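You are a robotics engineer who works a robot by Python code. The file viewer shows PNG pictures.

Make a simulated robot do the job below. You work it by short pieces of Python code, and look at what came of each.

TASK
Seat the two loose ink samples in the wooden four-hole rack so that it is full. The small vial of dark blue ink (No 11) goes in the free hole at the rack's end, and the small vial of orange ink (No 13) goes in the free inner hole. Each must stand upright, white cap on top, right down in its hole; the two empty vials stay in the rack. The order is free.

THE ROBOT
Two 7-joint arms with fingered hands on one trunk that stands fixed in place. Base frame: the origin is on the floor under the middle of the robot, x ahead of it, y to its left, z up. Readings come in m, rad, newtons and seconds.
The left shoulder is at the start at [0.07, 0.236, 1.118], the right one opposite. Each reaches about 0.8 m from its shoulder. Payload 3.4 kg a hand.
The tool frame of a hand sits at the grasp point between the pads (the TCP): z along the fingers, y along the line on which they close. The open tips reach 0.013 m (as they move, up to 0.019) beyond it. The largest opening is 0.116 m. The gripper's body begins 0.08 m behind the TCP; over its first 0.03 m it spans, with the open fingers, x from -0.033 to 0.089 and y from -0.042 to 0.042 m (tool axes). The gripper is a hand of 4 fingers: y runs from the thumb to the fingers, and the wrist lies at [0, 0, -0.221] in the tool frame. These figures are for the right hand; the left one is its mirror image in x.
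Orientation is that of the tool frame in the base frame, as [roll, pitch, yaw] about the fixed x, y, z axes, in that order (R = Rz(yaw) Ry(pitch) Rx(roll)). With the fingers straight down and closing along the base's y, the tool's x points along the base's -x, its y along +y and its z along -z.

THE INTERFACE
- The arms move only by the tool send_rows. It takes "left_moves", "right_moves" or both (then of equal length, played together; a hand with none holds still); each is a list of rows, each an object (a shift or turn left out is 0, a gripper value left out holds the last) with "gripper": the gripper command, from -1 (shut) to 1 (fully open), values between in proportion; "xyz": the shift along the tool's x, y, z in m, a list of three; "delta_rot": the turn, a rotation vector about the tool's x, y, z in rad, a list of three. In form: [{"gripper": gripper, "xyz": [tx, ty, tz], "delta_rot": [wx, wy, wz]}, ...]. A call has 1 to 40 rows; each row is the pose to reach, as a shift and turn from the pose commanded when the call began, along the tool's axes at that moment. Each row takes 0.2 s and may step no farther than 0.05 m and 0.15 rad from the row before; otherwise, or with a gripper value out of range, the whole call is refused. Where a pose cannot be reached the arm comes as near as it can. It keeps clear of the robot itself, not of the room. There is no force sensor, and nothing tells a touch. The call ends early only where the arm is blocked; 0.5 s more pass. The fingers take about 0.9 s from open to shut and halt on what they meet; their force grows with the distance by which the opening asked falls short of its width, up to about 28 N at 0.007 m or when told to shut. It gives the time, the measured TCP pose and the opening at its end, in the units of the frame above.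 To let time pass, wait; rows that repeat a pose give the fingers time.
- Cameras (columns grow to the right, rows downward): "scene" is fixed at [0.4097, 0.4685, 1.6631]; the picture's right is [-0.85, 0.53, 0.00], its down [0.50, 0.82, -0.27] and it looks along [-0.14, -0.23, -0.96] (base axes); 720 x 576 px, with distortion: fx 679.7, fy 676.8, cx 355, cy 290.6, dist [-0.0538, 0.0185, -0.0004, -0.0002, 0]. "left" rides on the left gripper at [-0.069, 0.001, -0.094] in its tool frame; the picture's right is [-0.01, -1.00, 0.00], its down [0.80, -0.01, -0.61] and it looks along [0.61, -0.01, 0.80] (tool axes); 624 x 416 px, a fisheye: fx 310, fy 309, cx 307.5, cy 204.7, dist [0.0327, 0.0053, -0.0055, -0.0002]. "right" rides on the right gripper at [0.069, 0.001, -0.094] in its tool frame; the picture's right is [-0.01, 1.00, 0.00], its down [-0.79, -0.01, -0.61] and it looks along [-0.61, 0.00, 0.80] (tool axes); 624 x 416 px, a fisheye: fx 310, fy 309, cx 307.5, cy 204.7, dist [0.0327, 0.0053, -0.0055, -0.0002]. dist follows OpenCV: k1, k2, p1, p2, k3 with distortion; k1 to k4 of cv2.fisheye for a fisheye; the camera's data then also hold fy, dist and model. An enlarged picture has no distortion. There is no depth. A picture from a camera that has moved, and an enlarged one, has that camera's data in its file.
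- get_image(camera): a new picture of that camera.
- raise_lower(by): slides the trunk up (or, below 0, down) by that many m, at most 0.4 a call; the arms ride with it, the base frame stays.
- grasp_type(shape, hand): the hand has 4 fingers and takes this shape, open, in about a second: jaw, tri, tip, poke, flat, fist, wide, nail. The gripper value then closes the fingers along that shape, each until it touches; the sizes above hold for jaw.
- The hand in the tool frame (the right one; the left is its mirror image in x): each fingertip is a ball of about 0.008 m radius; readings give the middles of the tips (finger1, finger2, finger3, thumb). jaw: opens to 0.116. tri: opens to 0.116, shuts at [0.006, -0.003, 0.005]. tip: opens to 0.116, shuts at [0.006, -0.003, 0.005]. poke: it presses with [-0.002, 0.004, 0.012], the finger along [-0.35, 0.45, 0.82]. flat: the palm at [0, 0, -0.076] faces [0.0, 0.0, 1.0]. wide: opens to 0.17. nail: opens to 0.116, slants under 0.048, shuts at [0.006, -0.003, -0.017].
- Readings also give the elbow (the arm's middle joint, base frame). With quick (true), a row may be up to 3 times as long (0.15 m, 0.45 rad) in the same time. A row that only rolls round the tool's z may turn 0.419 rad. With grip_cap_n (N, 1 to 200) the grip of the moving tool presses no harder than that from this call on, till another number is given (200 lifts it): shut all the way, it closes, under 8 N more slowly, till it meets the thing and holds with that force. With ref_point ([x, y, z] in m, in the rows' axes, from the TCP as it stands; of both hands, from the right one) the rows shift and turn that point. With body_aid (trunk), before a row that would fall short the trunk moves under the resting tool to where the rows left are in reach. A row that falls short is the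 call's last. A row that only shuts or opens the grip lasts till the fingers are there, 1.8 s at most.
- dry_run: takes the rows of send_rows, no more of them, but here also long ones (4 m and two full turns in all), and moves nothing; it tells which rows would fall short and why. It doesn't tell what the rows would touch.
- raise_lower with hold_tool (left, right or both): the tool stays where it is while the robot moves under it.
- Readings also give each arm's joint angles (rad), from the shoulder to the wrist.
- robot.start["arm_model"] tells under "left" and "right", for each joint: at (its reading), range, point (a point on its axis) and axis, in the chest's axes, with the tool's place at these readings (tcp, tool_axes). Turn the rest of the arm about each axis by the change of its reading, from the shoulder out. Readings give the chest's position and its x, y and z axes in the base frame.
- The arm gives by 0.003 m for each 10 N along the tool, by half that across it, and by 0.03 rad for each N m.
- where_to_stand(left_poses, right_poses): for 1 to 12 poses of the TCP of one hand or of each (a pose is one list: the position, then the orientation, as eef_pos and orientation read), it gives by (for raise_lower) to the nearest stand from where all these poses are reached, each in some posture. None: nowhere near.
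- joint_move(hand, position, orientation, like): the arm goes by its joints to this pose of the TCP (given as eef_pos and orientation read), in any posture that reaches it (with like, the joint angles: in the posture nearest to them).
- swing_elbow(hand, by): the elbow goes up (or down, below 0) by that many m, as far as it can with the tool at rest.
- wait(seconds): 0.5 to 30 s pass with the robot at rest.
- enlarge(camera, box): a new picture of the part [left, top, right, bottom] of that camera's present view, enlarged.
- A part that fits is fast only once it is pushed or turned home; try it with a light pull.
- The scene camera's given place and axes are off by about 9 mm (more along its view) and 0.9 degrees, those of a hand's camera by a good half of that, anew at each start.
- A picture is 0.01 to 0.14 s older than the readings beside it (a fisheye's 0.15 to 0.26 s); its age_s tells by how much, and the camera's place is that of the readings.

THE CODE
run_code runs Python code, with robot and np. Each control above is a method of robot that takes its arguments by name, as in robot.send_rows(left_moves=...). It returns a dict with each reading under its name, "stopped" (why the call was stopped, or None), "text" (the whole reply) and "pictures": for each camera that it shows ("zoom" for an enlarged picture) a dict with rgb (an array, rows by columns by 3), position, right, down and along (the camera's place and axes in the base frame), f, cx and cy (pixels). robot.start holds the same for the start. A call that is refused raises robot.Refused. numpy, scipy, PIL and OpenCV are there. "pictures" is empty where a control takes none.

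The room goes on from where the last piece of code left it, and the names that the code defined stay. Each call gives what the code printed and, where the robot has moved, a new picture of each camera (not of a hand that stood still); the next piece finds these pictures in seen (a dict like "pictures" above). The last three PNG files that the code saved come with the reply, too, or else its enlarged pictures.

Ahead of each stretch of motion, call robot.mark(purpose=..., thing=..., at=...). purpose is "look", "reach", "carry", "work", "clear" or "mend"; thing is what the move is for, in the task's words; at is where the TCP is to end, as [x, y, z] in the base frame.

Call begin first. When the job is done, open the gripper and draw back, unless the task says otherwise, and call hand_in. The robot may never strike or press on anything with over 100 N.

Request:
begin()

```text
The code runs in /workdir/runs/start0.
time_s: 0.0
left_eef_pos: [0.3205, 0.4305, 1.0811]
left_orientation: [-3.141, -0.002, -3.141]
left_gripper_width: 0.116
left_shape: jaw
left_fingertips: [[-0.0186, 0.0654, 0.0056], [0.019, 0.0663, 0.0059], [0.0192, -0.066, 0.0044], [-0.0191, -0.065, 0.0052]]
left_joint angles: [0.56, 2.114, -0.246, 1.979, 2.142, -1.707, 1.799]
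left_elbow: [0.0216, 0.4739, 1.2481]
right_eef_pos: [0.4106, 0.0152, 1.0343]
right_orientation: [-3.139, 0.0, -3.14]
right_gripper_width: 0.116
right_shape: jaw
right_fingertips: [[0.0189, 0.0663, 0.0043], [-0.0195, 0.0668, 0.0057], [-0.0194, -0.0663, 0.0053], [0.0192, -0.0658, 0.0045]]
right_joint angles: [1.56, 0.161, -1.129, 1.602, 1.571, -2.011, -0.133]
right_elbow: [0.3453, -0.2553, 1.128]
trunk travel left (down, up): [-0.625, 0.315]
chest position: [0.002, 0.0016, 1.1185]
chest axes: [[1.0, 0.0004, -0.002], [-0.0004, 1.0, -0.0015], [0.002, 0.0015, 1.0]]
at 0 s; pictures: scene, right, left
```

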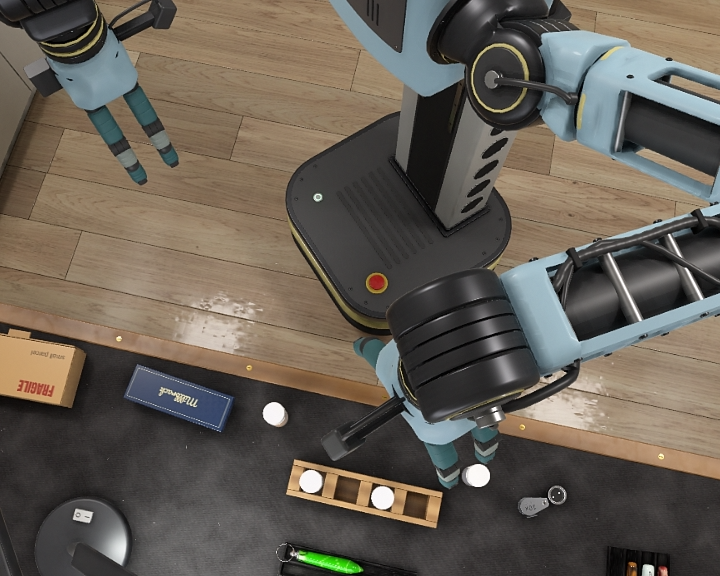

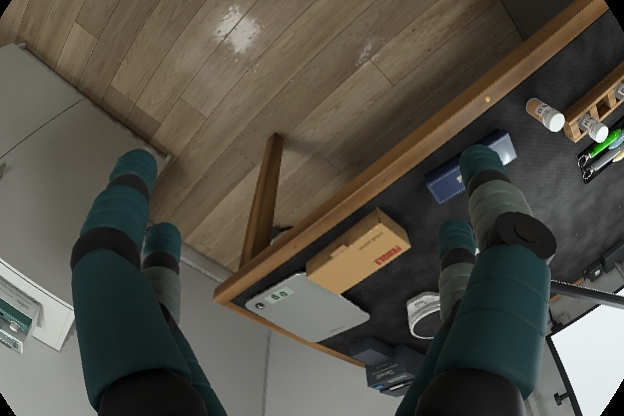

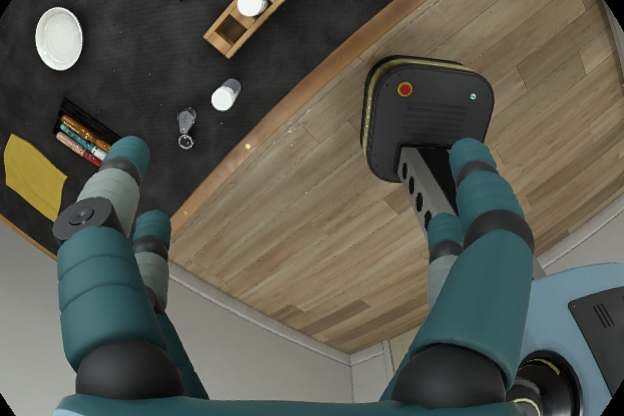

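```python
import numpy as np, cv2
from PIL import Image
S=robot.start
print(S.keys())
for k,v in S['pictures'].items():
    print(k,{a:(b if a!='rgb' else b.shape) for a,b in v.items()})
print(S['arm_model'])
z=robot.enlarge(camera='scene',box=[240,380,560,576])
print({a:(b if a!='rgb' else b.shape) for a,b in z['pictures']['zoom'].items()})
Image.fromarray(z['pictures']['zoom']['rgb']).save('z1.png')
z=robot.enlarge(camera='right',box=[160,0,340,150])
Image.fromarray(z['pictures']['zoom']['rgb']).save('z2.png')
z=robot.enlarge(camera='left',box=[490,40,624,190])
Image.fromarray(z['pictures']['zoom']['rgb']).save('z3.png')
```

```text
dict_keys(['stopped', 'text', 'time_s', 'left_eef_pos', 'left_orientation', 'left_gripper_width', 'left_shape', 'left_fingertips', 'left_joint angles', 'left_elbow', 'right_eef_pos', 'right_orientation', 'right_gripper_width', 'right_shape', 'right_fingertips', 'right_joint angles', 'right_elbow', 'trunk travel left (down, up)', 'chest position', 'chest axes', 'pictures', 'arm_model'])
scene {'position': array([0.4097, 0.4685, 1.6631]), 'right': array([-0.8511,  0.525 ,  0.    ]), 'down': array([ 0.5049,  0.8184, -0.2743]), 'along': array([-0.144 , -0.2335, -0.9616]), 'f': 679.7, 'cx': 355.0, 'cy': 290.6, 'fy': 676.8, 'dist': array([-0.0538,  0.0185, -0.0004, -0.0002,  0.    ]), 'model': 'radial', 'age_s': 0.026, 'rgb': (576, 720, 3)}
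right {'position': array([0.3416, 0.0171, 1.129 ]), 'right': array([ 0.0071,  1.    , -0.001 ]), 'down': array([ 0.7937, -0.0051,  0.6083]), 'along': array([ 0.6082, -0.0051, -0.7938]), 'f': 310.0, 'cx': 307.5, 'cy': 204.7, 'fy': 309.0, 'dist': array([ 0.0327,  0.0053, -0.0055, -0.0002]), 'model': 'fisheye', 'age_s': 0.181, 'rgb': (416, 624, 3)}
left {'position': array([0.3885, 0.4328, 1.1763]), 'right': array([ 0.0098, -1.    ,  0.0015]), 'down': array([-0.7939, -0.0069,  0.608 ]), 'along': array([-0.608 , -0.0072, -0.7939]), 'f': 310.0, 'cx': 307.5, 'cy': 204.7, 'fy': 309.0, 'dist': array([ 0.0327,  0.0053, -0.0055, -0.0002]), 'model': 'fisheye', 'age_s': 0.172, 'rgb': (416, 624, 3)}
{'left': {'at': [0.56095, 2.11324, -0.24696, 1.97973, 2.14134, -1.70728, 1.79978], 'range': [[-1.15192, 2.96706], [-0.40143, 2.56563], [-2.56563, 2.56563], [0.03491, 2.51327], [-2.86234, 2.86234], [-2.00713, 2.00713], [-3.00197, 3.00197]], 'point': [[0.0677, 0.1675, 0.0005], [0.0677, 0.2344, 0.0006], [0.0451, 0.3046, 0.0365], [0.0191, 0.472, 0.1301], [0.1161, 0.4741, 0.159], [0.3152, 0.4277, 0.1875], [0.3153, 0.4278, 0.1325]], 'axis': [[0.0, -1.0, -0.0015], [0.8457, -0.0008, 0.5337], [0.2755, -0.8558, -0.4378], [0.2366, 0.5018, -0.832], [-0.9645, 0.225, -0.1385], [-0.2268, -0.9739, -0.0027], [-0.0031, -0.0021, 1.0]], 'slides': [False, False, False, False, False, False, False], 'tcp': [0.3159, 0.4282, -0.0339], 'tool_axes': [[-1.0, -0.0002, -0.0031], [-0.0002, 1.0, 0.0021], [0.0031, 0.0021, -1.0]]}, 'right': {'at': [1.56015, 0.16005, -1.1287, 1.60151, 1.57167, -2.01097, -0.13247], 'range': [[-1.15192, 2.96706], [-0.40143, 2.56563], [-2.56563, 2.56563], [0.03491, 2.51327], [-2.86234, 2.86234], [-2.00713, 2.00713], [-3.00197, 3.00197]], 'point': [[0.0677, -0.1709, 0.0], [0.0677, -0.2378, -0.0001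], [0.1487, -0.2509, -0.0009], [0.342, -0.2558, 0.0097], [0.3818, -0.1726, 0.0514], [0.406, 0.0124, 0.1398], [0.4062, 0.0125, 0.0848]], 'axis': [[0.0, -1.0, -0.0015], [-0.0086, 0.0015, -1.0], [0.9872, -0.1594, -0.0087], [-0.0604, -0.4237, 0.9038], [0.1174, 0.8961, 0.428], [0.9913, -0.1316, 0.0037], [0.0039, 0.0017, -1.0]], 'slides': [False, False, False, False, False, False, False], 'tcp': [0.4069, 0.0127, -0.0816], 'tool_axes': [[-1.0, -0.0004, -0.0039], [-0.0004, 1.0, 0.0017], [0.0039, 0.0017, -1.0]]}}
{'position': array([0.4097, 0.4685, 1.6631]), 'right': array([-0.8511,  0.525 ,  0.    ]), 'down': array([ 0.5049,  0.8184, -0.2743]), 'along': array([-0.144 , -0.2335, -0.9616]), 'f': 1509.6, 'cx': 258.1, 'cy': -91.1, 'age_s': 0.026, 'rgb': (579, 720, 3)}
at 0 s; pictures: z1.png, z2.png, z3.png
```

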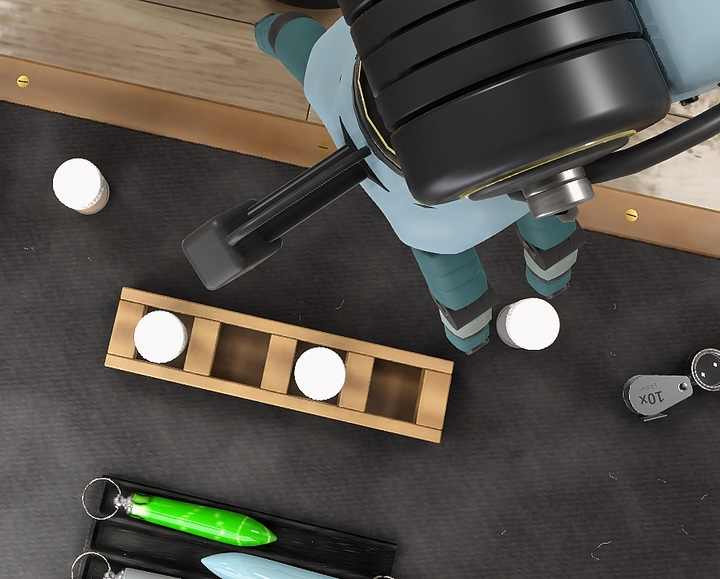

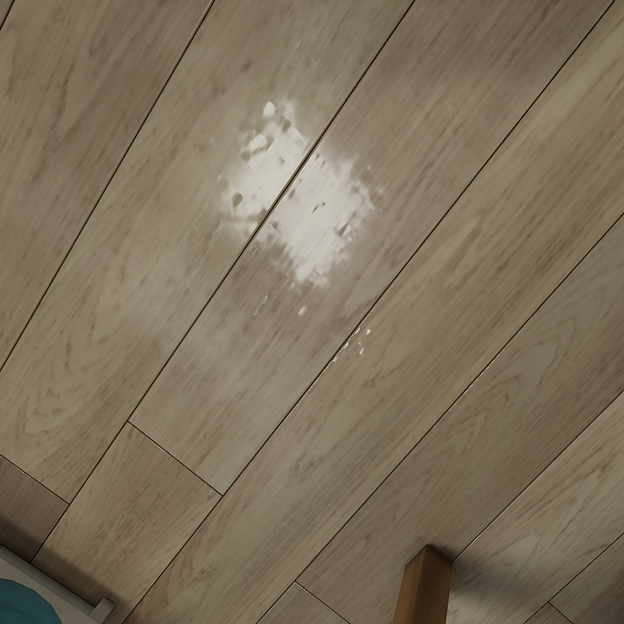

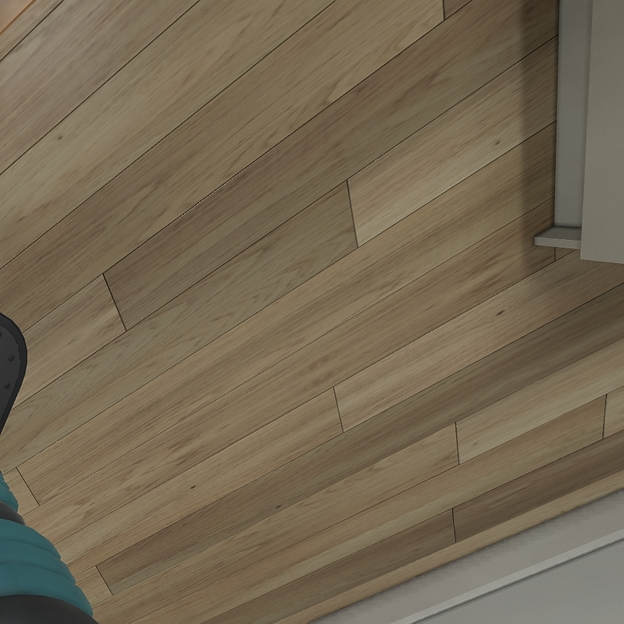

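```python
Z={}
z=robot.enlarge(camera='left',box=[160,0,340,150]); Z['l1']=z['pictures']['zoom']
Image.fromarray(z['pictures']['zoom']['rgb']).save('z2.png')
z=robot.enlarge(camera='right',box=[510,50,624,164]); Z['r1']=z['pictures']['zoom']
Image.fromarray(z['pictures']['zoom']['rgb']).save('z3.png')
z=robot.enlarge(camera='scene',box=[250,390,510,540]); Z['s1']=z['pictures']['zoom']
Image.fromarray(z['pictures']['zoom']['rgb']).save('z1.png')
for k,v in Z.items(): print(k,{a:(b if a!='rgb' else b.shape) for a,b in v.items()})
```

```text
l1 {'position': array([0.3885, 0.4328, 1.1763]), 'right': array([ 0.0098, -1.    ,  0.0015]), 'down': array([-0.7939, -0.0069,  0.608 ]), 'along': array([-0.608 , -0.0072, -0.7939]), 'f': 866.5, 'cx': 518.5, 'cy': 750.6, 'age_s': 0.172, 'rgb': (624, 624, 3)}
r1 {'position': array([0.3416, 0.0171, 1.129 ]), 'right': array([ 0.0071,  1.    , -0.001 ]), 'down': array([ 0.7937, -0.0051,  0.6083]), 'along': array([ 0.6082, -0.0051, -0.7938]), 'f': 628.3, 'cx': -474.9, 'cy': 629.0, 'age_s': 0.181, 'rgb': (624, 624, 3)}
s1 {'position': array([0.4097, 0.4685, 1.6631]), 'right': array([-0.8511,  0.525 ,  0.    ]), 'down': array([ 0.5049,  0.8184, -0.2743]), 'along': array([-0.144 , -0.2335, -0.9616]), 'f': 1864.6, 'cx': 290.3, 'cy': -195.1, 'age_s': 0.026, 'rgb': (579, 720, 3)}
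at 0 s; pictures: z2.png, z3.png, z1.png
```

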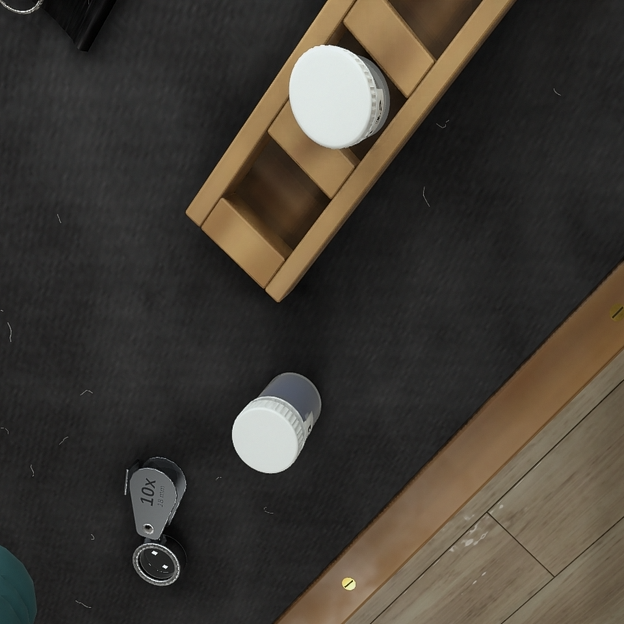

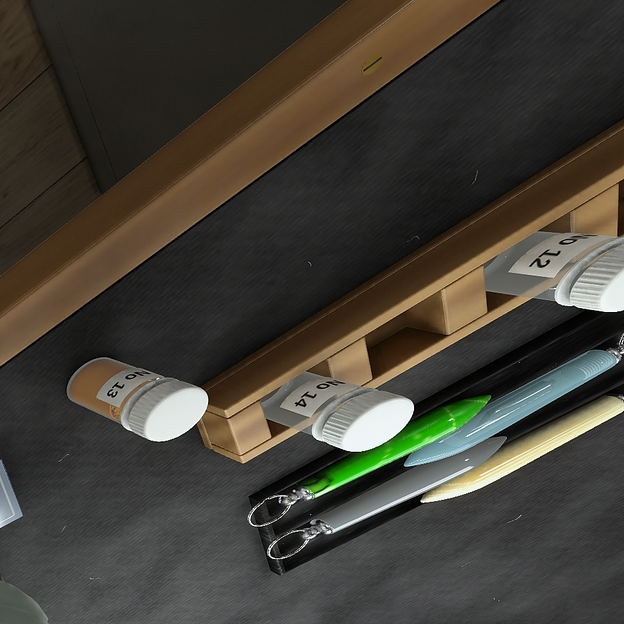

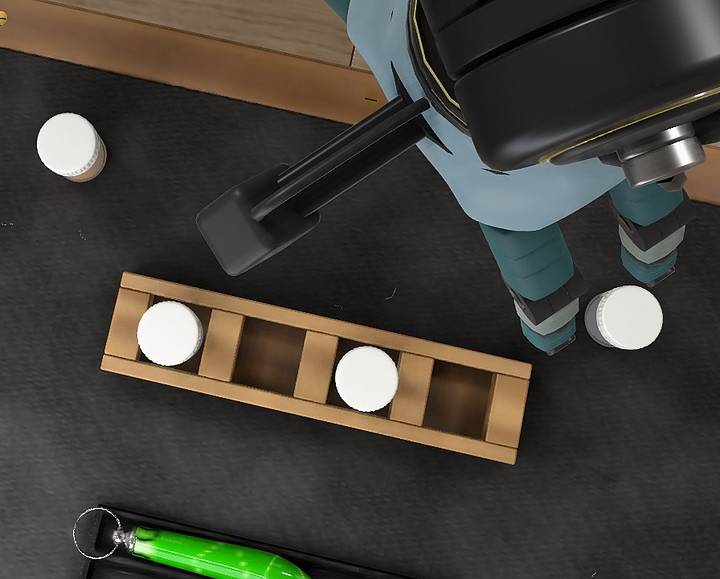

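```python
from scipy.spatial.transform import Rotation as Rot
def ray(c,u,v):
    fy=c.get('fy',c['f'])
    m=c.get('model')
    if m is None:
        x=(u-c['cx'])/c['f']; y=(v-c['cy'])/fy
    else:
        K=np.array([[c['f'],0,c['cx']],[0,fy,c['cy']],[0,0,1.]])
        p=np.array([[[u,v]]],float)
        if m=='fisheye': q=cv2.fisheye.undistortPoints(p,K,np.array(c['dist'],float))
        else: q=cv2.undistortPoints(p,K,np.array(c['dist'],float))
        x,y=q[0,0]
    d=x*np.array(c['right'])+y*np.array(c['down'])+np.array(c['along'])
    return np.array(c['position'],float),d/np.linalg.norm(d)
def proj(c,P):
    P=np.atleast_2d(P)-np.array(c['position'])
    X=np.stack([P@c['right'],P@c['down'],P@c['along']],1)
    fy=c.get('fy',c['f']); m=c.get('model')
    K=np.array([[c['f'],0,c['cx']],[0,fy,c['cy']],[0,0,1.]])
    if m is None: return np.stack([X[:,0]/X[:,2]*c['f']+c['cx'],X[:,1]/X[:,2]*fy+c['cy']],1)
    if m=='fisheye': q,_=cv2.fisheye.projectPoints(X.reshape(-1,1,3),np.zeros(3),np.zeros(3),K,np.array(c['dist'],float))
    else: q,_=cv2.projectPoints(X.reshape(-1,1,3),np.zeros(3),np.zeros(3),K,np.array(c['dist'],float))
    return q.reshape(-1,2)
def tri(*obs):
    A=np.zeros((3,3));b=np.zeros(3);R=[]
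    for c,u,v in obs:
        o,d=ray(c,u,v);M=np.eye(3)-np.outer(d,d);A+=M;b+=M@o;R.append((o,M))
    P=np.linalg.solve(A,b)
    return P.round(4),[round(float(np.linalg.norm(M@(P-o))),4) for o,M in R]
def onz(c,u,v,z):
    o,d=ray(c,u,v);return o+d*(z-o[2])/d[2]
s1,l1,r1=Z['s1'],Z['l1'],Z['r1']
print('13',tri((s1,67,143),(r1,174,410)))
print('14',tri((s1,167,333),(r1,377,421)))
print('12',tri((s1,366,379),(l1,330,97)))
print('11',tri((s1,630,316),(l1,265,439)))
print('rack end near',tri((s1,532,365),(l1,278,301)))
print('rack end far',tri((s1,515,463),(l1,187,213)))
print('rack 0 near',tri((s1,123,272),(r1,224,417)))
print('rack 0 far',tri((s1,101,369),(r1,243,463)))
z=robot.enlarge(camera='scene',box=[420,400,620,560]); Z['s2']=z['pictures']['zoom']
Image.fromarray(z['pictures']['zoom']['rgb']).save('z1.png')
z=robot.enlarge(camera='left',box=[190,60,270,130]); Z['l2']=z['pictures']['zoom']
Image.fromarray(z['pictures']['zoom']['rgb']).save('z2.png')
z=robot.enlarge(camera='right',box=[515,85,585,145]); Z['r2']=z['pictures']['zoom']
Image.fromarray(z['pictures']['zoom']['rgb']).save('z3.png')
```

```text
13 (array([0.4504, 0.3439, 0.8092]), [0.0011, 0.0011])
14 (array([0.4536, 0.4391, 0.8179]), [0.0011, 0.0011])
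12 (array([0.3874, 0.5028, 0.7679]), [0.0026, 0.0026])
11 (array([0.276 , 0.5368, 0.8176]), [0.0034, 0.0034])
rack end near (array([0.3179, 0.5362, 0.7635]), [0.0037, 0.0037])
rack end far (array([0.3483, 0.5698, 0.7547]), [0.0027, 0.0027])
rack 0 near (array([0.4615, 0.4034, 0.7808]), [0.0014, 0.0014])
rack 0 far (array([0.4906, 0.4352, 0.7782]), [0.0003, 0.0003])
at 0 s; pictures: z1.png, z2.png, z3.png
```

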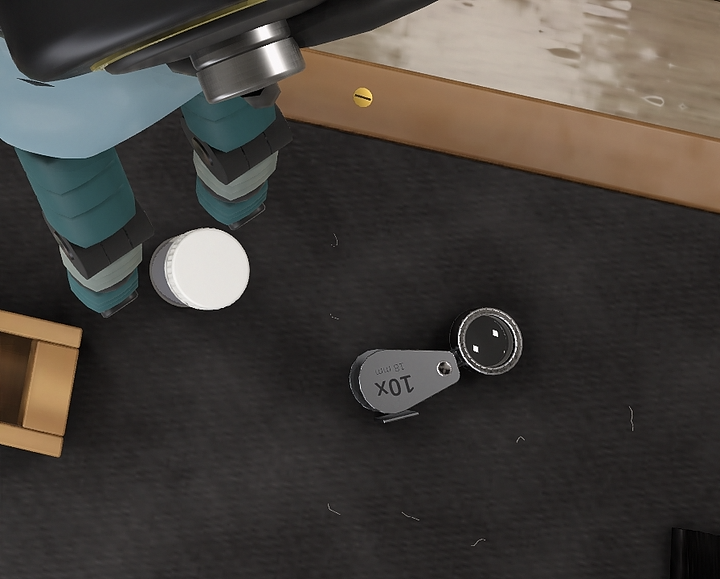

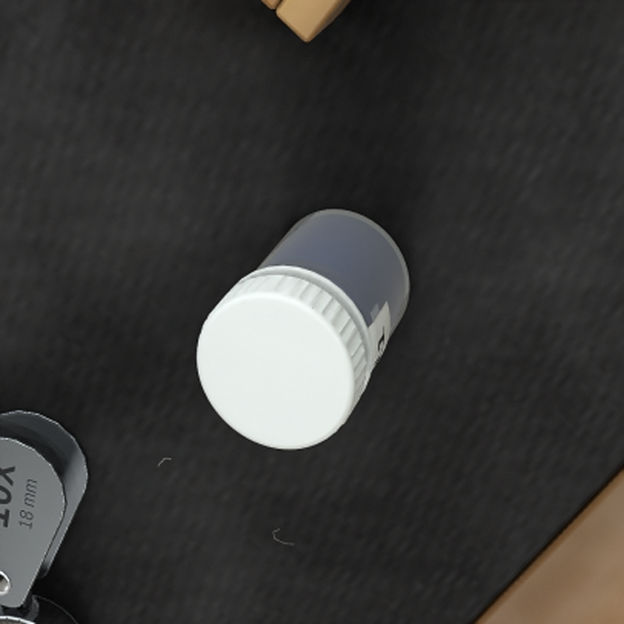

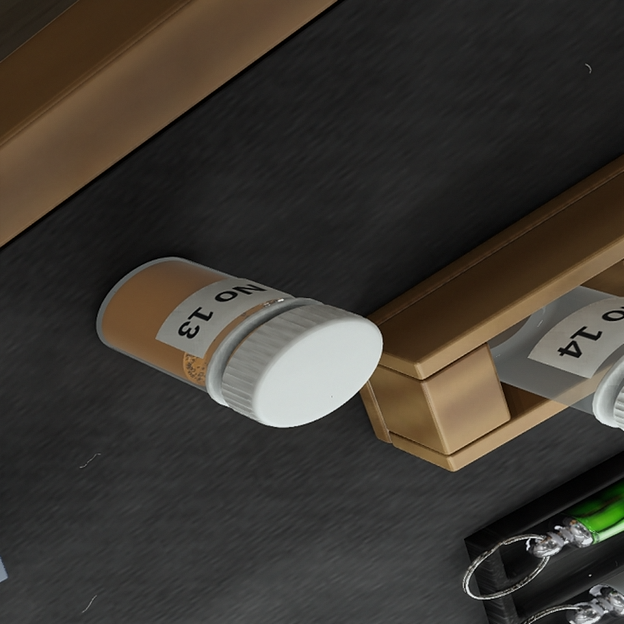

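```python
def zoom(name,cam,box,save=None):
    z=robot.enlarge(camera=cam,box=list(box))['pictures']['zoom']; Z[name]=z
    Image.fromarray(z['rgb']).save(save or name+'.png'); 
    print(name,z['rgb'].shape,z['f'],z['cx'],z['cy'])
    return z
zoom('sA','scene',[275,440,395,536]);zoom('sB','scene',[365,450,495,554]);zoom('rA','right',[556,60,624,150]);
```

```text
sA (579, 720, 3) 4017.0 478.9 -889.5
sB (579, 720, 3) 3685.9 -50.9 -871.2
rA (624, 624, 3) 886.8 -898.0 759.9
at 0 s; pictures: sA.png, sB.png, rA.png
```

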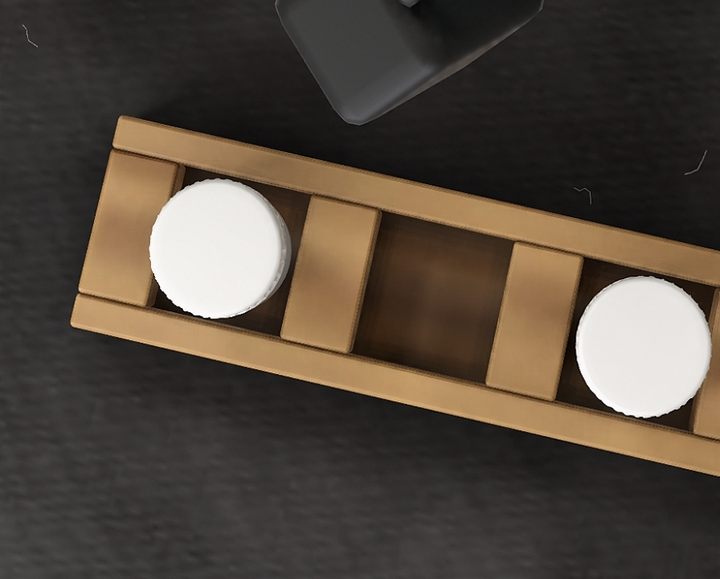

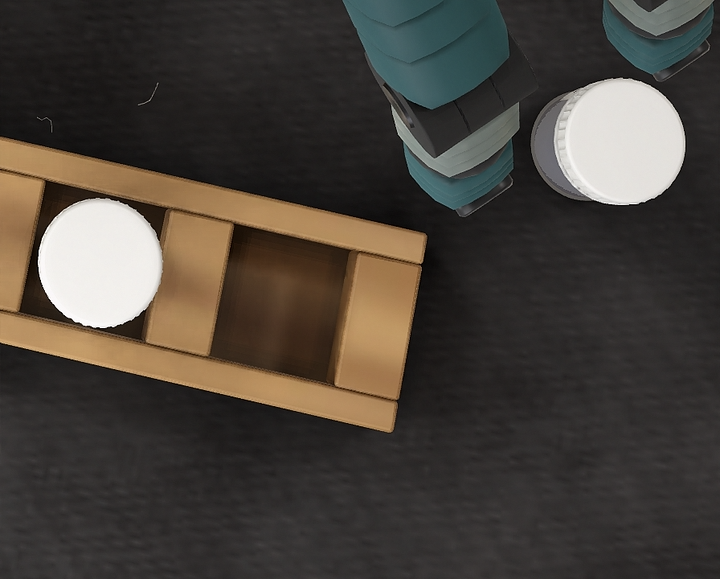

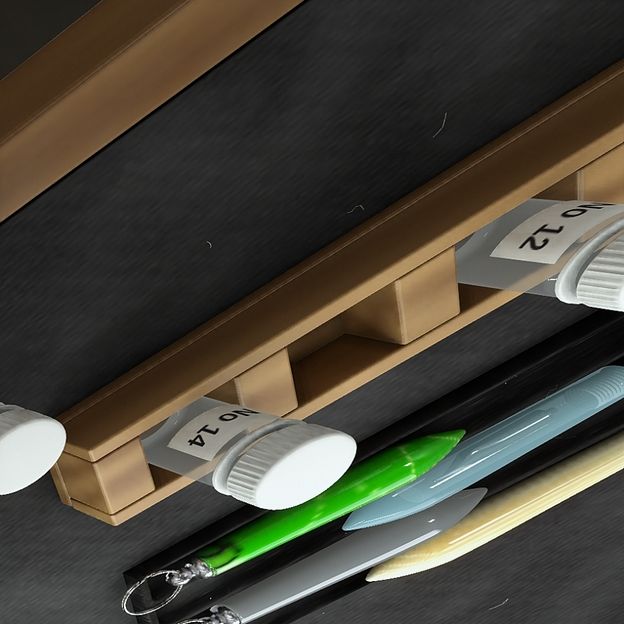

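```python
from scipy.optimize import least_squares
CAMOF={'s':'scene','l':'left','r':'right'}
def corr(c,d):
    R=np.stack([c['right'],c['down'],c['along']],1).astype(float)
    U,_,Vt=np.linalg.svd(R);R=U@Vt
    R2=R@Rot.from_rotvec(d[3:]).as_matrix()
    o=dict(c);o['position']=np.array(c['position'])+R@d[:3];o['right'],o['down'],o['along']=R2.T
    return o
P0=dict(cx=.405,cy=.487,yaw=np.radians(137),zr=.78,L=.098,Wo=.022,Wi=.015,p=.045,h=.015,zt=.752,zc=.81,zc2=.815,rc=.014,rb=.013,
        x13=.45,y13=.344,x11=.276,y11=.537,x14=.4536,y14=.439,x12=.387,y12=.503)
def rackpt(q,u,w,z=None):
    a=np.array([np.cos(q['yaw']),np.sin(q['yaw'])]);n=np.array([-a[1],a[0]])
    return np.r_[np.array([q['cx'],q['cy']])+u*a+w*n,q['zr'] if z is None else z]
def feat(q,n):
    k=n[0]
    if k=='o': return rackpt(q,n[1]*q['L'],n[2]*q['Wo'])
    if k=='h': return rackpt(q,(n[1]-2.5)*q['p']+n[2]*q['h'],n[3]*q['Wi'])
    if k=='cap': return np.array([q['x%d'%n[1]],q['y%d'%n[1]],q['zc'] if n[1] in(11,13) else q['zc2']])
    if k=='bot': return np.array([q['x%d'%n[1]],q['y%d'%n[1]],q['zt']])
    if k=='t': return np.array([q[n[1]+'x'],q[n[1]+'y'],q['zt']])
    if k=='f': return np.array([q[n[1]+'x'],q[n[1]+'y'],q[n[1]+'z']])
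OBS=[]
def ob(img,n,u,v,s=1.5): OBS.append((img,n,u,v,s))
for n,u,v in [(('o',-1,1),119,115),(('o',-1,-1),70,327),(('h',1,1,1),311,195),(('h',2,-1,1),381,210),(('h',1,1,-1),280,339),(('h',2,-1,-1),351,354),
  (('h',2,1,1),515,240),(('h',3,-1,1),583,256),(('h',2,1,-1),485,385),(('h',3,-1,-1),555,401),(('h',1,-1,1),179,163),(('h',1,-1,-1),147,308),(('cap',14),216,248),(('cap',12),643,347)]: ob('sA',n,u,v,2)
for n,u,v in [(('h',3,1,1),168,208),(('h',4,-1,1),233,222),(('h',3,1,-1),145,343),(('h',4,-1,-1),210,357),(('h',4,1,1),357,251),(('h',4,1,-1),334,386),(('o',1,1),427,233),(('o',1,-1),394,433),(('cap',12),100,263),(('cap',11),625,141)]: ob('sB',n,u,v,2)
for n,u,v in [(('o',1,1),278,302),(('o',1,-1),186,213),(('h',4,1,-1),221,197),(('h',4,1,1),286,260),(('h',4,-1,-1),268,132),(('h',4,-1,1),331,199),(('h',3,-1,-1),345,20),(('h',3,-1,1),407,98),(('h',2,1,1),437,61),(('cap',12),330,97),(('cap',11),265,439)]: ob('l1',n,u,v,1.5)
for n,u,v in [(('o',-1,1),93,463),(('o',-1,-1),115,526),(('h',1,1,1),235,379),(('h',2,-1,1),288,347),(('h',2,-1,-1),298,407),(('h',2,1,1),395,281),(('h',2,1,-1),403,345),(('h',3,-1,1),454,245),(('h',3,-1,-1),460,313),(('h',3,1,1),580,168),(('cap',14),306,472)]: ob('rA',n,u,v,2)
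ob('s1',('cap',13),67,143);ob('r2',('cap',13),318,371,2);ob('l2',('cap',11),275,370,2)
# lint and screws
def addfree(name,c,u,v,z,kind='t'):
    P=onz(c,u,v,z);P0[name+'x'],P0[name+'y']=P[:2]
    if kind=='f':P0[name+'z']=z
addfree('la',Z['sA'],30,36,.752);ob('sA',('t','la'),30,36,4);ob('rA',('t','la'),209,244,3)
addfree('lb',Z['sA'],584,190,.752);ob('sA',('t','lb'),584,190,4);ob('rA',('t','lb'),358,207,3);ob('l1',('t','lb'),443,124,3)
addfree('lc',Z['sA'],699,167,.752);ob('sA',('t','lc'),699,167,4);ob('rA',('t','lc'),442,127,3);ob('l1',('t','lc'),425,196,3)
addfree('sc1',Z['s2'],362,97,.752,'f');ob('s2',('f','sc1'),362,97,1);ob('l1',('f','sc1'),348.5,584,1)
addfree('sc2',Z['s1'],371,99,.752,'f');ob('s1',('f','sc2'),371,99,1);ob('l1',('f','sc2'),618,312,1);
addfree('sc3',Z['s1'],0,18,.752,'f');ob('s1',('f','sc3'),0,18,2);ob('r1',('f','sc3'),372,66,1);
addfree('lp',Z['s2'],444,368,.765,'f');ob('s2',('f','lp'),444,368,1);ob('l1',('f','lp'),149,528,1)
EXTRA=[]
def solve(verbose=True):
    global Q,DC
    keys=list(P0);x0=np.r_[[P0[k] for k in keys],np.zeros(18)]
    def unpack(x):
        q=dict(zip(keys,x));d=x[len(keys):].reshape(3,6);return q,{'s':d[0],'l':d[1],'r':d[2]}
    def res(x):
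        q,d=unpack(x);r=[];cams={}
        for img,n,u,v,s in OBS:
            if img not in cams:cams[img]=corr(Z[img],d[img[0]])
            r+=list((proj(cams[img],feat(q,n))[0]-[u,v])/s)
        for f in EXTRA: r+=list(f(q,d))
        r+=list(d['s'][:3]/.006)+list(d['s'][3:]/.01)
        for k in 'lr': r+=list(d[k][:3]/.003)+list(d[k][3:]/.0055)
        r+=[(q['rc']-.014)/.01,(q['rb']-.013)/.01]
        return np.array(r)
    o=least_squares(res,x0,x_scale=.01,loss='soft_l1',f_scale=2)
    Q,DC=unpack(o.x);r=res(o.x)
    sd=np.sqrt(np.diag(np.linalg.pinv(o.jac.T@o.jac)))
    if verbose:
        print({k:(round(Q[k],4),round(s,4)) for k,s in zip(keys[:22],sd)});print({k:v.round(4) for k,v in DC.items()});print('rms',r.std())
        for i,ob_ in enumerate(OBS):
            if np.abs(r[2*i:2*i+2]).max()>2: print(ob_,(r[2*i:2*i+2]*ob_[4]).round(1))
        for i in (1,2,3,4):print('hole',i,rackpt(Q,(i-2.5)*Q['p'],0).round(4))
    return r
np.set_printoptions(suppress=True,precision=4,legacy='1.25')
solve();
```

```text
{'cx': (0.4014, 0.0028), 'cy': (0.4758, 0.0034), 'yaw': (2.3583, 0.0046), 'zr': (0.7897, 0.0049), 'L': (0.0947, 0.0009), 'Wo': (0.0218, 0.0003), 'Wi': (0.0148, 0.0002), 'p': (0.0438, 0.0004), 'h': (0.0145, 0.0002), 'zt': (0.7652, 0.0052), 'zc': (0.8224, 0.0044), 'zc2': (0.8288, 0.0045), 'rc': (0.014, 0.01), 'rb': (0.013, 0.01), 'x13': (0.4439, 0.0028), 'y13': (0.3347, 0.0028), 'x11': (0.2744, 0.003), 'y11': (0.5325, 0.0037), 'x14': (0.448, 0.0028), 'y14': (0.4292, 0.0031), 'x12': (0.3862, 0.0027), 'y12': (0.4914, 0.0034)}
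{'s': array([ 0.0011, -0.0025, -0.0029,  0.0109,  0.0027,  0.0166]), 'l': array([ 0.0012,  0.0008, -0.002 ,  0.0006,  0.0017, -0.0017]), 'r': array([ 0.0014, -0.0019,  0.0023,  0.0038,  0.0065,  0.0019])}
rms 15.082402549836067
('rA', ('o', -1, 1), 93, 463, 2) [ -4.1 -12.8]
('sA', ('t', 'la'), 30, 36, 4) [395.5   0.5]
('rA', ('t', 'la'), 209, 244, 3) [-6.2  2.6]
('s1', ('f', 'sc3'), 0, 18, 2) [314.2  -3.1]
hole 1 [0.448  0.4294 0.7897]
hole 2 [0.4169 0.4603 0.7897]
hole 3 [0.3859 0.4913 0.7897]
hole 4 [0.3549 0.5222 0.7897]
at 0 s; pictures: none, as the robot has not moved
```

```python
OBS[:]=[o for o in OBS if not(o[1] in (('t','la'),('f','sc3')) or (o[0]=='rA' and o[1]==('o',-1,1)))]
for k in ['lax','lay','sc3x','sc3y','sc3z']:P0.pop(k)
ob('r1',('f','sc2'),372,66,1)
solve();
def circ(c,cen,r,n=60):
    t=np.linspace(0,2*np.pi,n);return proj(c,np.stack([cen[0]+r*np.cos(t),cen[1]+r*np.sin(t),np.full(n,cen[2])],1))
def overlay(name,save=None,extra=None):
    c=corr(Z[name],DC[name[0]]);im=np.ascontiguousarray(Z[name]['rgb']).copy()
    def pl(p,col):
        if np.abs(p).max()<1e5: cv2.polylines(im,[(p*16).astype(np.int32)],True,col,1,cv2.LINE_AA,4)
    for i in (1,2,3,4): pl(proj(c,[feat(Q,('h',i,a,b)) for a,b in((1,1),(1,-1),(-1,-1),(-1,1))]),(0,255,0))
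    pl(proj(c,[feat(Q,('o',a,b)) for a,b in((1,1),(1,-1),(-1,-1),(-1,1))]),(0,255,0))
    for k in (11,12,13,14):
        pl(circ(c,feat(Q,('cap',k)),Q['rc']),(255,0,0))
        if k in(11,13):pl(circ(c,feat(Q,('bot',k)),Q['rb']),(0,255,255))
    if extra: extra(c,pl)
    Image.fromarray(im).save(save or 'o_'+name+'.png')
overlay('sB');overlay('r2');overlay('l2')
```

```text
{'cx': (0.4036, 0.0027), 'cy': (0.4773, 0.0033), 'yaw': (2.3628, 0.0046), 'zr': (0.7856, 0.0047), 'L': (0.0951, 0.0009), 'Wo': (0.0219, 0.0003), 'Wi': (0.0149, 0.0002), 'p': (0.044, 0.0004), 'h': (0.0145, 0.0002), 'zt': (0.7602, 0.005), 'zc': (0.8189, 0.0043), 'zc2': (0.8254, 0.0044), 'rc': (0.014, 0.01), 'rb': (0.013, 0.01), 'x13': (0.4465, 0.0026), 'y13': (0.336, 0.0027), 'x11': (0.276, 0.0029), 'y11': (0.5334, 0.0036), 'x14': (0.4505, 0.0027), 'y14': (0.4307, 0.003), 'x12': (0.3882, 0.0027), 'y12': (0.4927, 0.0033)}
{'s': array([ 0.0016, -0.0032, -0.0015,  0.0069, -0.0005,  0.0122]), 'l': array([ 0.0005, -0.0016, -0.0012,  0.0032,  0.0031, -0.0054]), 'r': array([ 0.0008, -0.0014, -0.0003,  0.0001, -0.001 ,  0.0003])}
rms 0.44214445235397365
hole 1 [0.4506 0.431  0.7856]
hole 2 [0.4193 0.4618 0.7856]
hole 3 [0.388  0.4927 0.7856]
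hole 4 [0.3567 0.5236 0.7856]
at 0 s; pictures: o_sB.png, o_r2.png, o_l2.png
```

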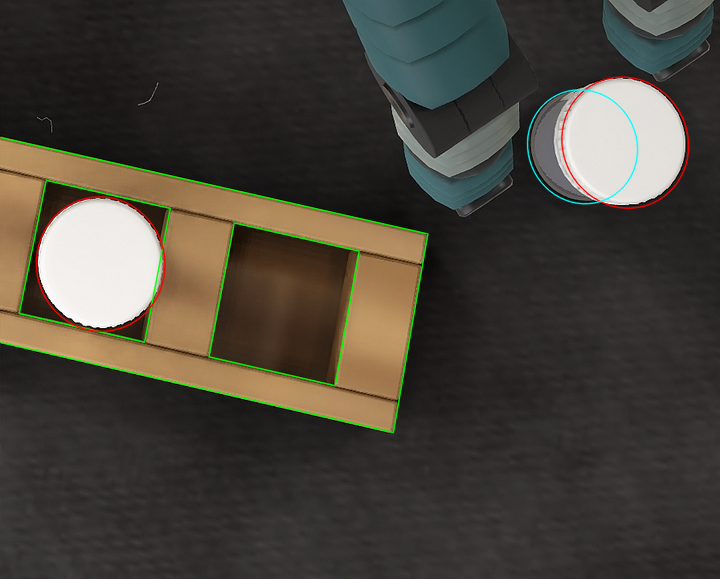

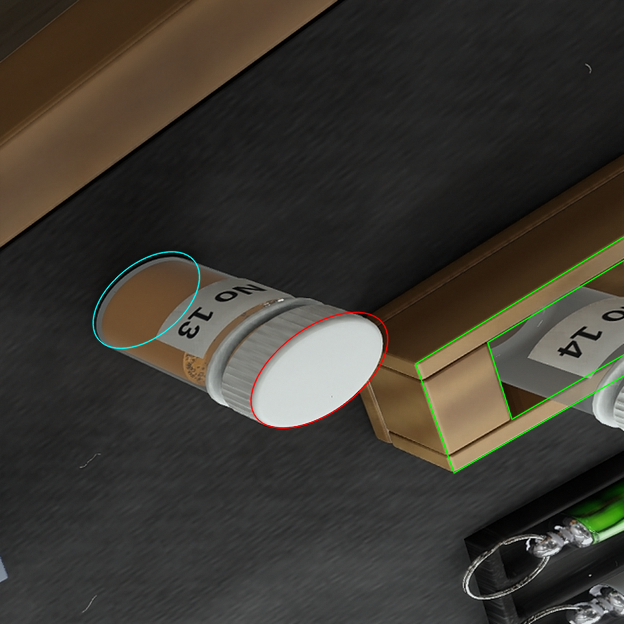

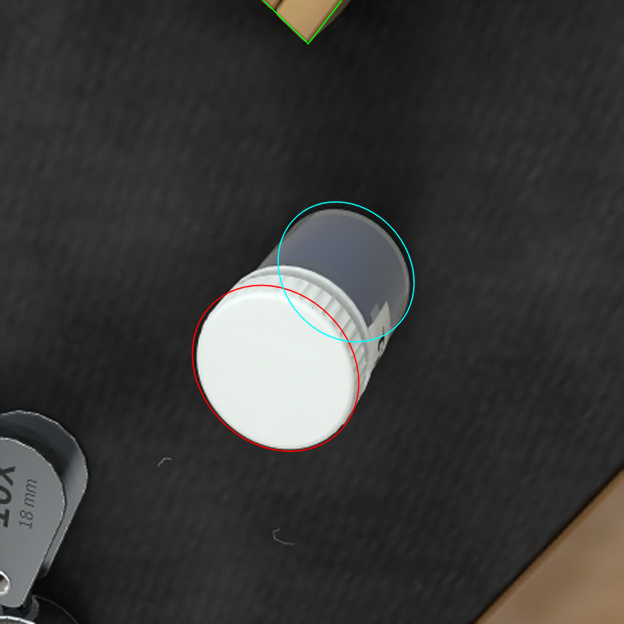

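```python
zoom('sF','scene',[60,70,210,200]);zoom('lF','left',[40,120,200,300]);zoom('lG','left',[400,120,560,300]);
```

```text
sF (579, 720, 3) 2949.7 1324.8 974.6
lF (624, 624, 3) 771.2 901.2 292.7
lG (624, 624, 3) 822.1 -251.9 292.2
at 0 s; pictures: sF.png, lF.png, lG.png
```

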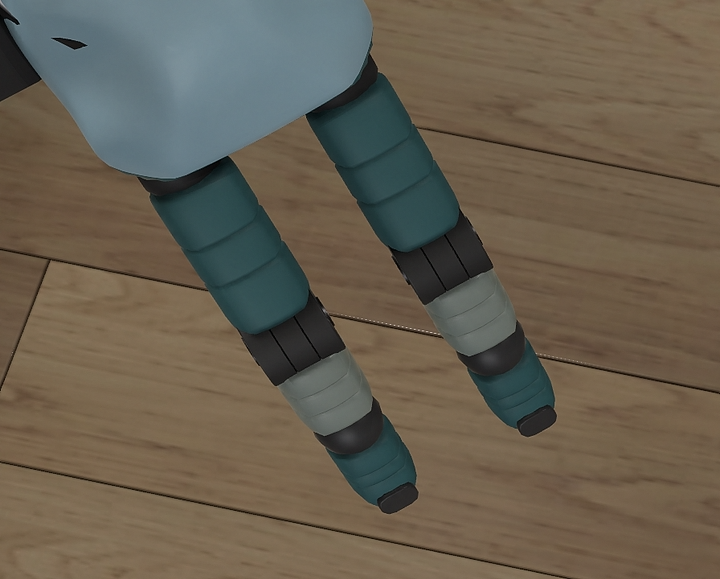

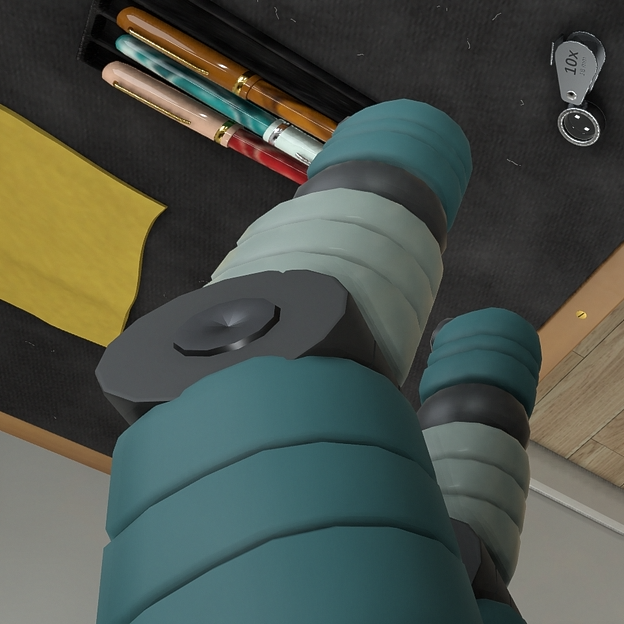

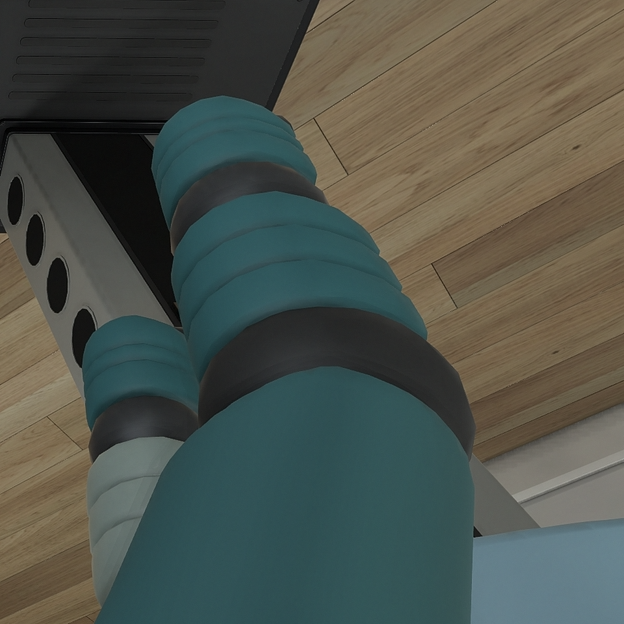

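```python
LAST=S
def pose(r=None):
    r=r or LAST
    return np.array(r['left_eef_pos'],float),Rot.from_euler('xyz',r['left_orientation'])
def Rdown(yaw):
    x=np.array([np.cos(yaw),np.sin(yaw),0]);z=np.array([0,0,-1.]);return Rot.from_matrix(np.stack([x,np.cross(z,x),z],1))
def gv(w): return float(np.clip(-1+2*w/.116,-1,1))
def rows_from(ps,Rs,gs=None):
    p0,R0=pose();out=[]
    for i,(p,R) in enumerate(zip(ps,Rs)):
        d={'xyz':[float(a) for a in R0.inv().apply(p-p0)],'delta_rot':[float(a) for a in (R0.inv()*R).as_rotvec()]}
        if gs is not None and gs[i] is not None:d['gripper']=float(gs[i])
        out.append(d)
    return out
def sm(t): t=np.clip(t,0,1);return t*t*(3-2*t)
def line(p1,R1,n,g0=None,g1=None):
    p0,R0=pose();s=sm(np.arange(1,n+1)/n);rv=(R0.inv()*R1).as_rotvec()
    return rows_from([p0+(np.array(p1)-p0)*a for a in s],[R0*Rot.from_rotvec(rv*a) for a in s],None if g1 is None else [g0+(g1-g0)*a for a in s])
def show(r):
    p,R=pose(r);print('stopped',r['stopped'],'t',r['time_s'],'pos',p,'x',R.as_matrix()[:,0],'z',R.as_matrix()[:,2],'w',r['left_gripper_width']);print('tips',r['left_fingertips'],'q',r['left_joint angles'],'elbow',r['left_elbow'],'chest',r['chest position'])
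def go(rows,**k):
    global LAST
    LAST=robot.send_rows(left_moves=rows,**k);show(LAST);return LAST
RG=Rdown(Q['yaw'])
h11=np.array([Q['x11'],Q['y11'],.885])
print(robot.dry_run(left_moves=line(h11,RG,10,1,gv(.04)))['text'])
p0,R0=pose()
way=[h11,[Q['x11'],Q['y11'],.812],[Q['x11'],Q['y11'],.87],[.3567,.5236,.87],[.3567,.5236,.815],[.3567,.5236,.88],[.4465,.336,.88],[.4465,.336,.812],[.4465,.336,.89],[.4193,.4618,.89],[.4193,.4618,.815]]
print(robot.dry_run(left_moves=rows_from([np.array(w) for w in way],[RG]*len(way)))['text'])
```

```text
every row is in reach
left fingertips at the last pose, as now bent (base frame): [[0.335, 0.567, 0.882], [0.308, 0.594, 0.882], [0.215, 0.5, 0.881], [0.242, 0.473, 0.881]]
every row is in reach
left fingertips at the last pose, as now bent (base frame): [[0.478, 0.495, 0.812], [0.451, 0.522, 0.812], [0.359, 0.428, 0.811], [0.386, 0.402, 0.812]]
at 0 s; pictures: scene
```

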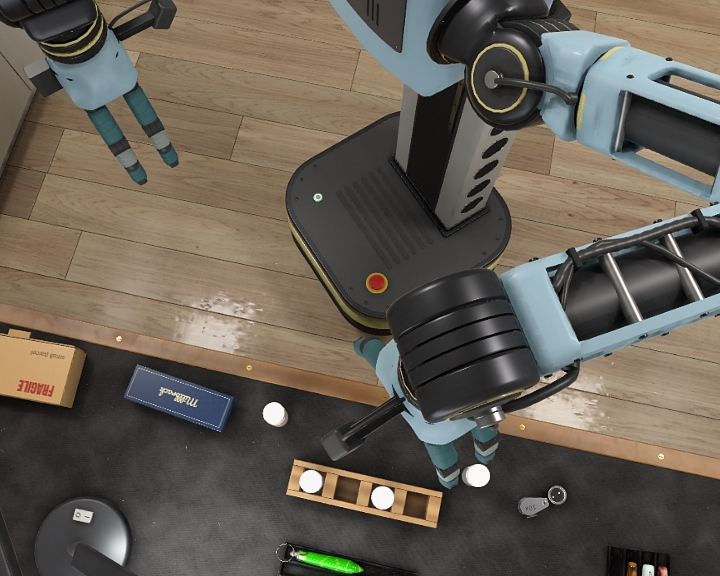

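```python
robot.mark(purpose='reach',thing='small vial of dark blue ink (No 11)',at=[float(Q['x11']),float(Q['y11']),.812])
LAST=robot.grasp_type(shape='tri',hand='left');show(LAST)
go(line(h11,RG,10,1,gv(.04)))
```

```text
stopped None t 0.9 pos [0.32   0.4313 1.083 ] x [-1.     -0.0006  0.002 ] z [-0.002  -0.0006 -1.    ] w 0.116
tips [[-0.0186, 0.0654, 0.0056], [0.019, 0.0663, 0.0059], [0.0192, -0.066, 0.0044], [-0.0191, -0.065, 0.0052]] q [0.559, 2.114, -0.244, 1.979, 2.143, -1.709, 1.801] elbow [0.0208, 0.4758, 1.2434] chest [0.002, 0.0017, 1.1185]
stopped None t 4.2 pos [0.2759 0.5334 0.8834] x [-0.7105  0.7037 -0.001 ] z [-0.0004 -0.0018 -1.    ] w 0.0396
tips [[-0.0195, 0.0277, 0.0042], [0.0188, 0.0285, 0.0051], [0.0189, -0.0276, 0.0048], [-0.0195, -0.0282, 0.0035]] q [0.81, 2.122, -1.14, 2.007, 1.82, -1.197, 0.716] elbow [-0.007, 0.4823, 1.2124] chest [0.0018, 0.0019, 1.1185]
at 4 s; pictures: scene, left
```

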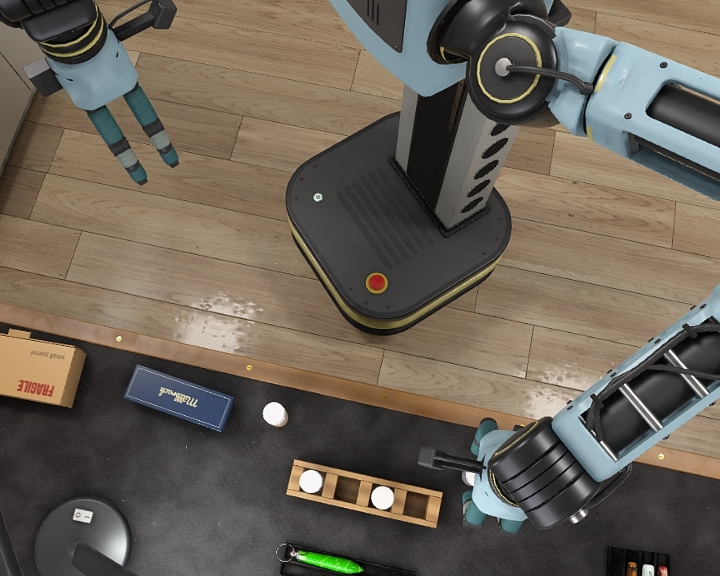

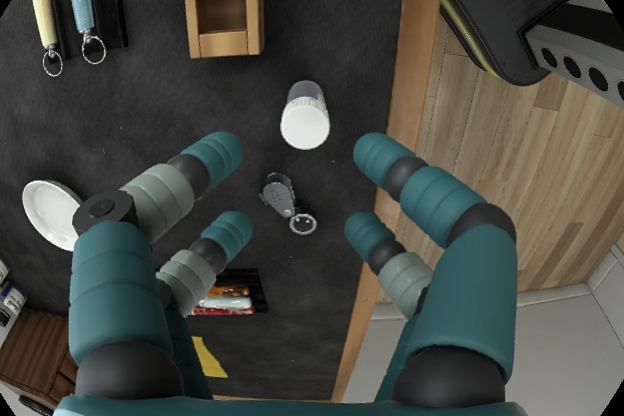

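```python
POSES={}
def lz(name,box):
    z=zoom(name,'left',box);POSES[name]=pose();return z
lz('l3',[170,0,350,160]);lz('l4',[262,72,348,158]);lz('l5',[180,110,430,290])
```

```text
l3 (624, 624, 3) 877.9 483.8 737.8
l4 (624, 624, 3) 2041.9 329.6 934.9
l5 (624, 624, 3) 713.7 318.7 324.2
at 4 s; pictures: l3.png, l4.png, l5.png
```

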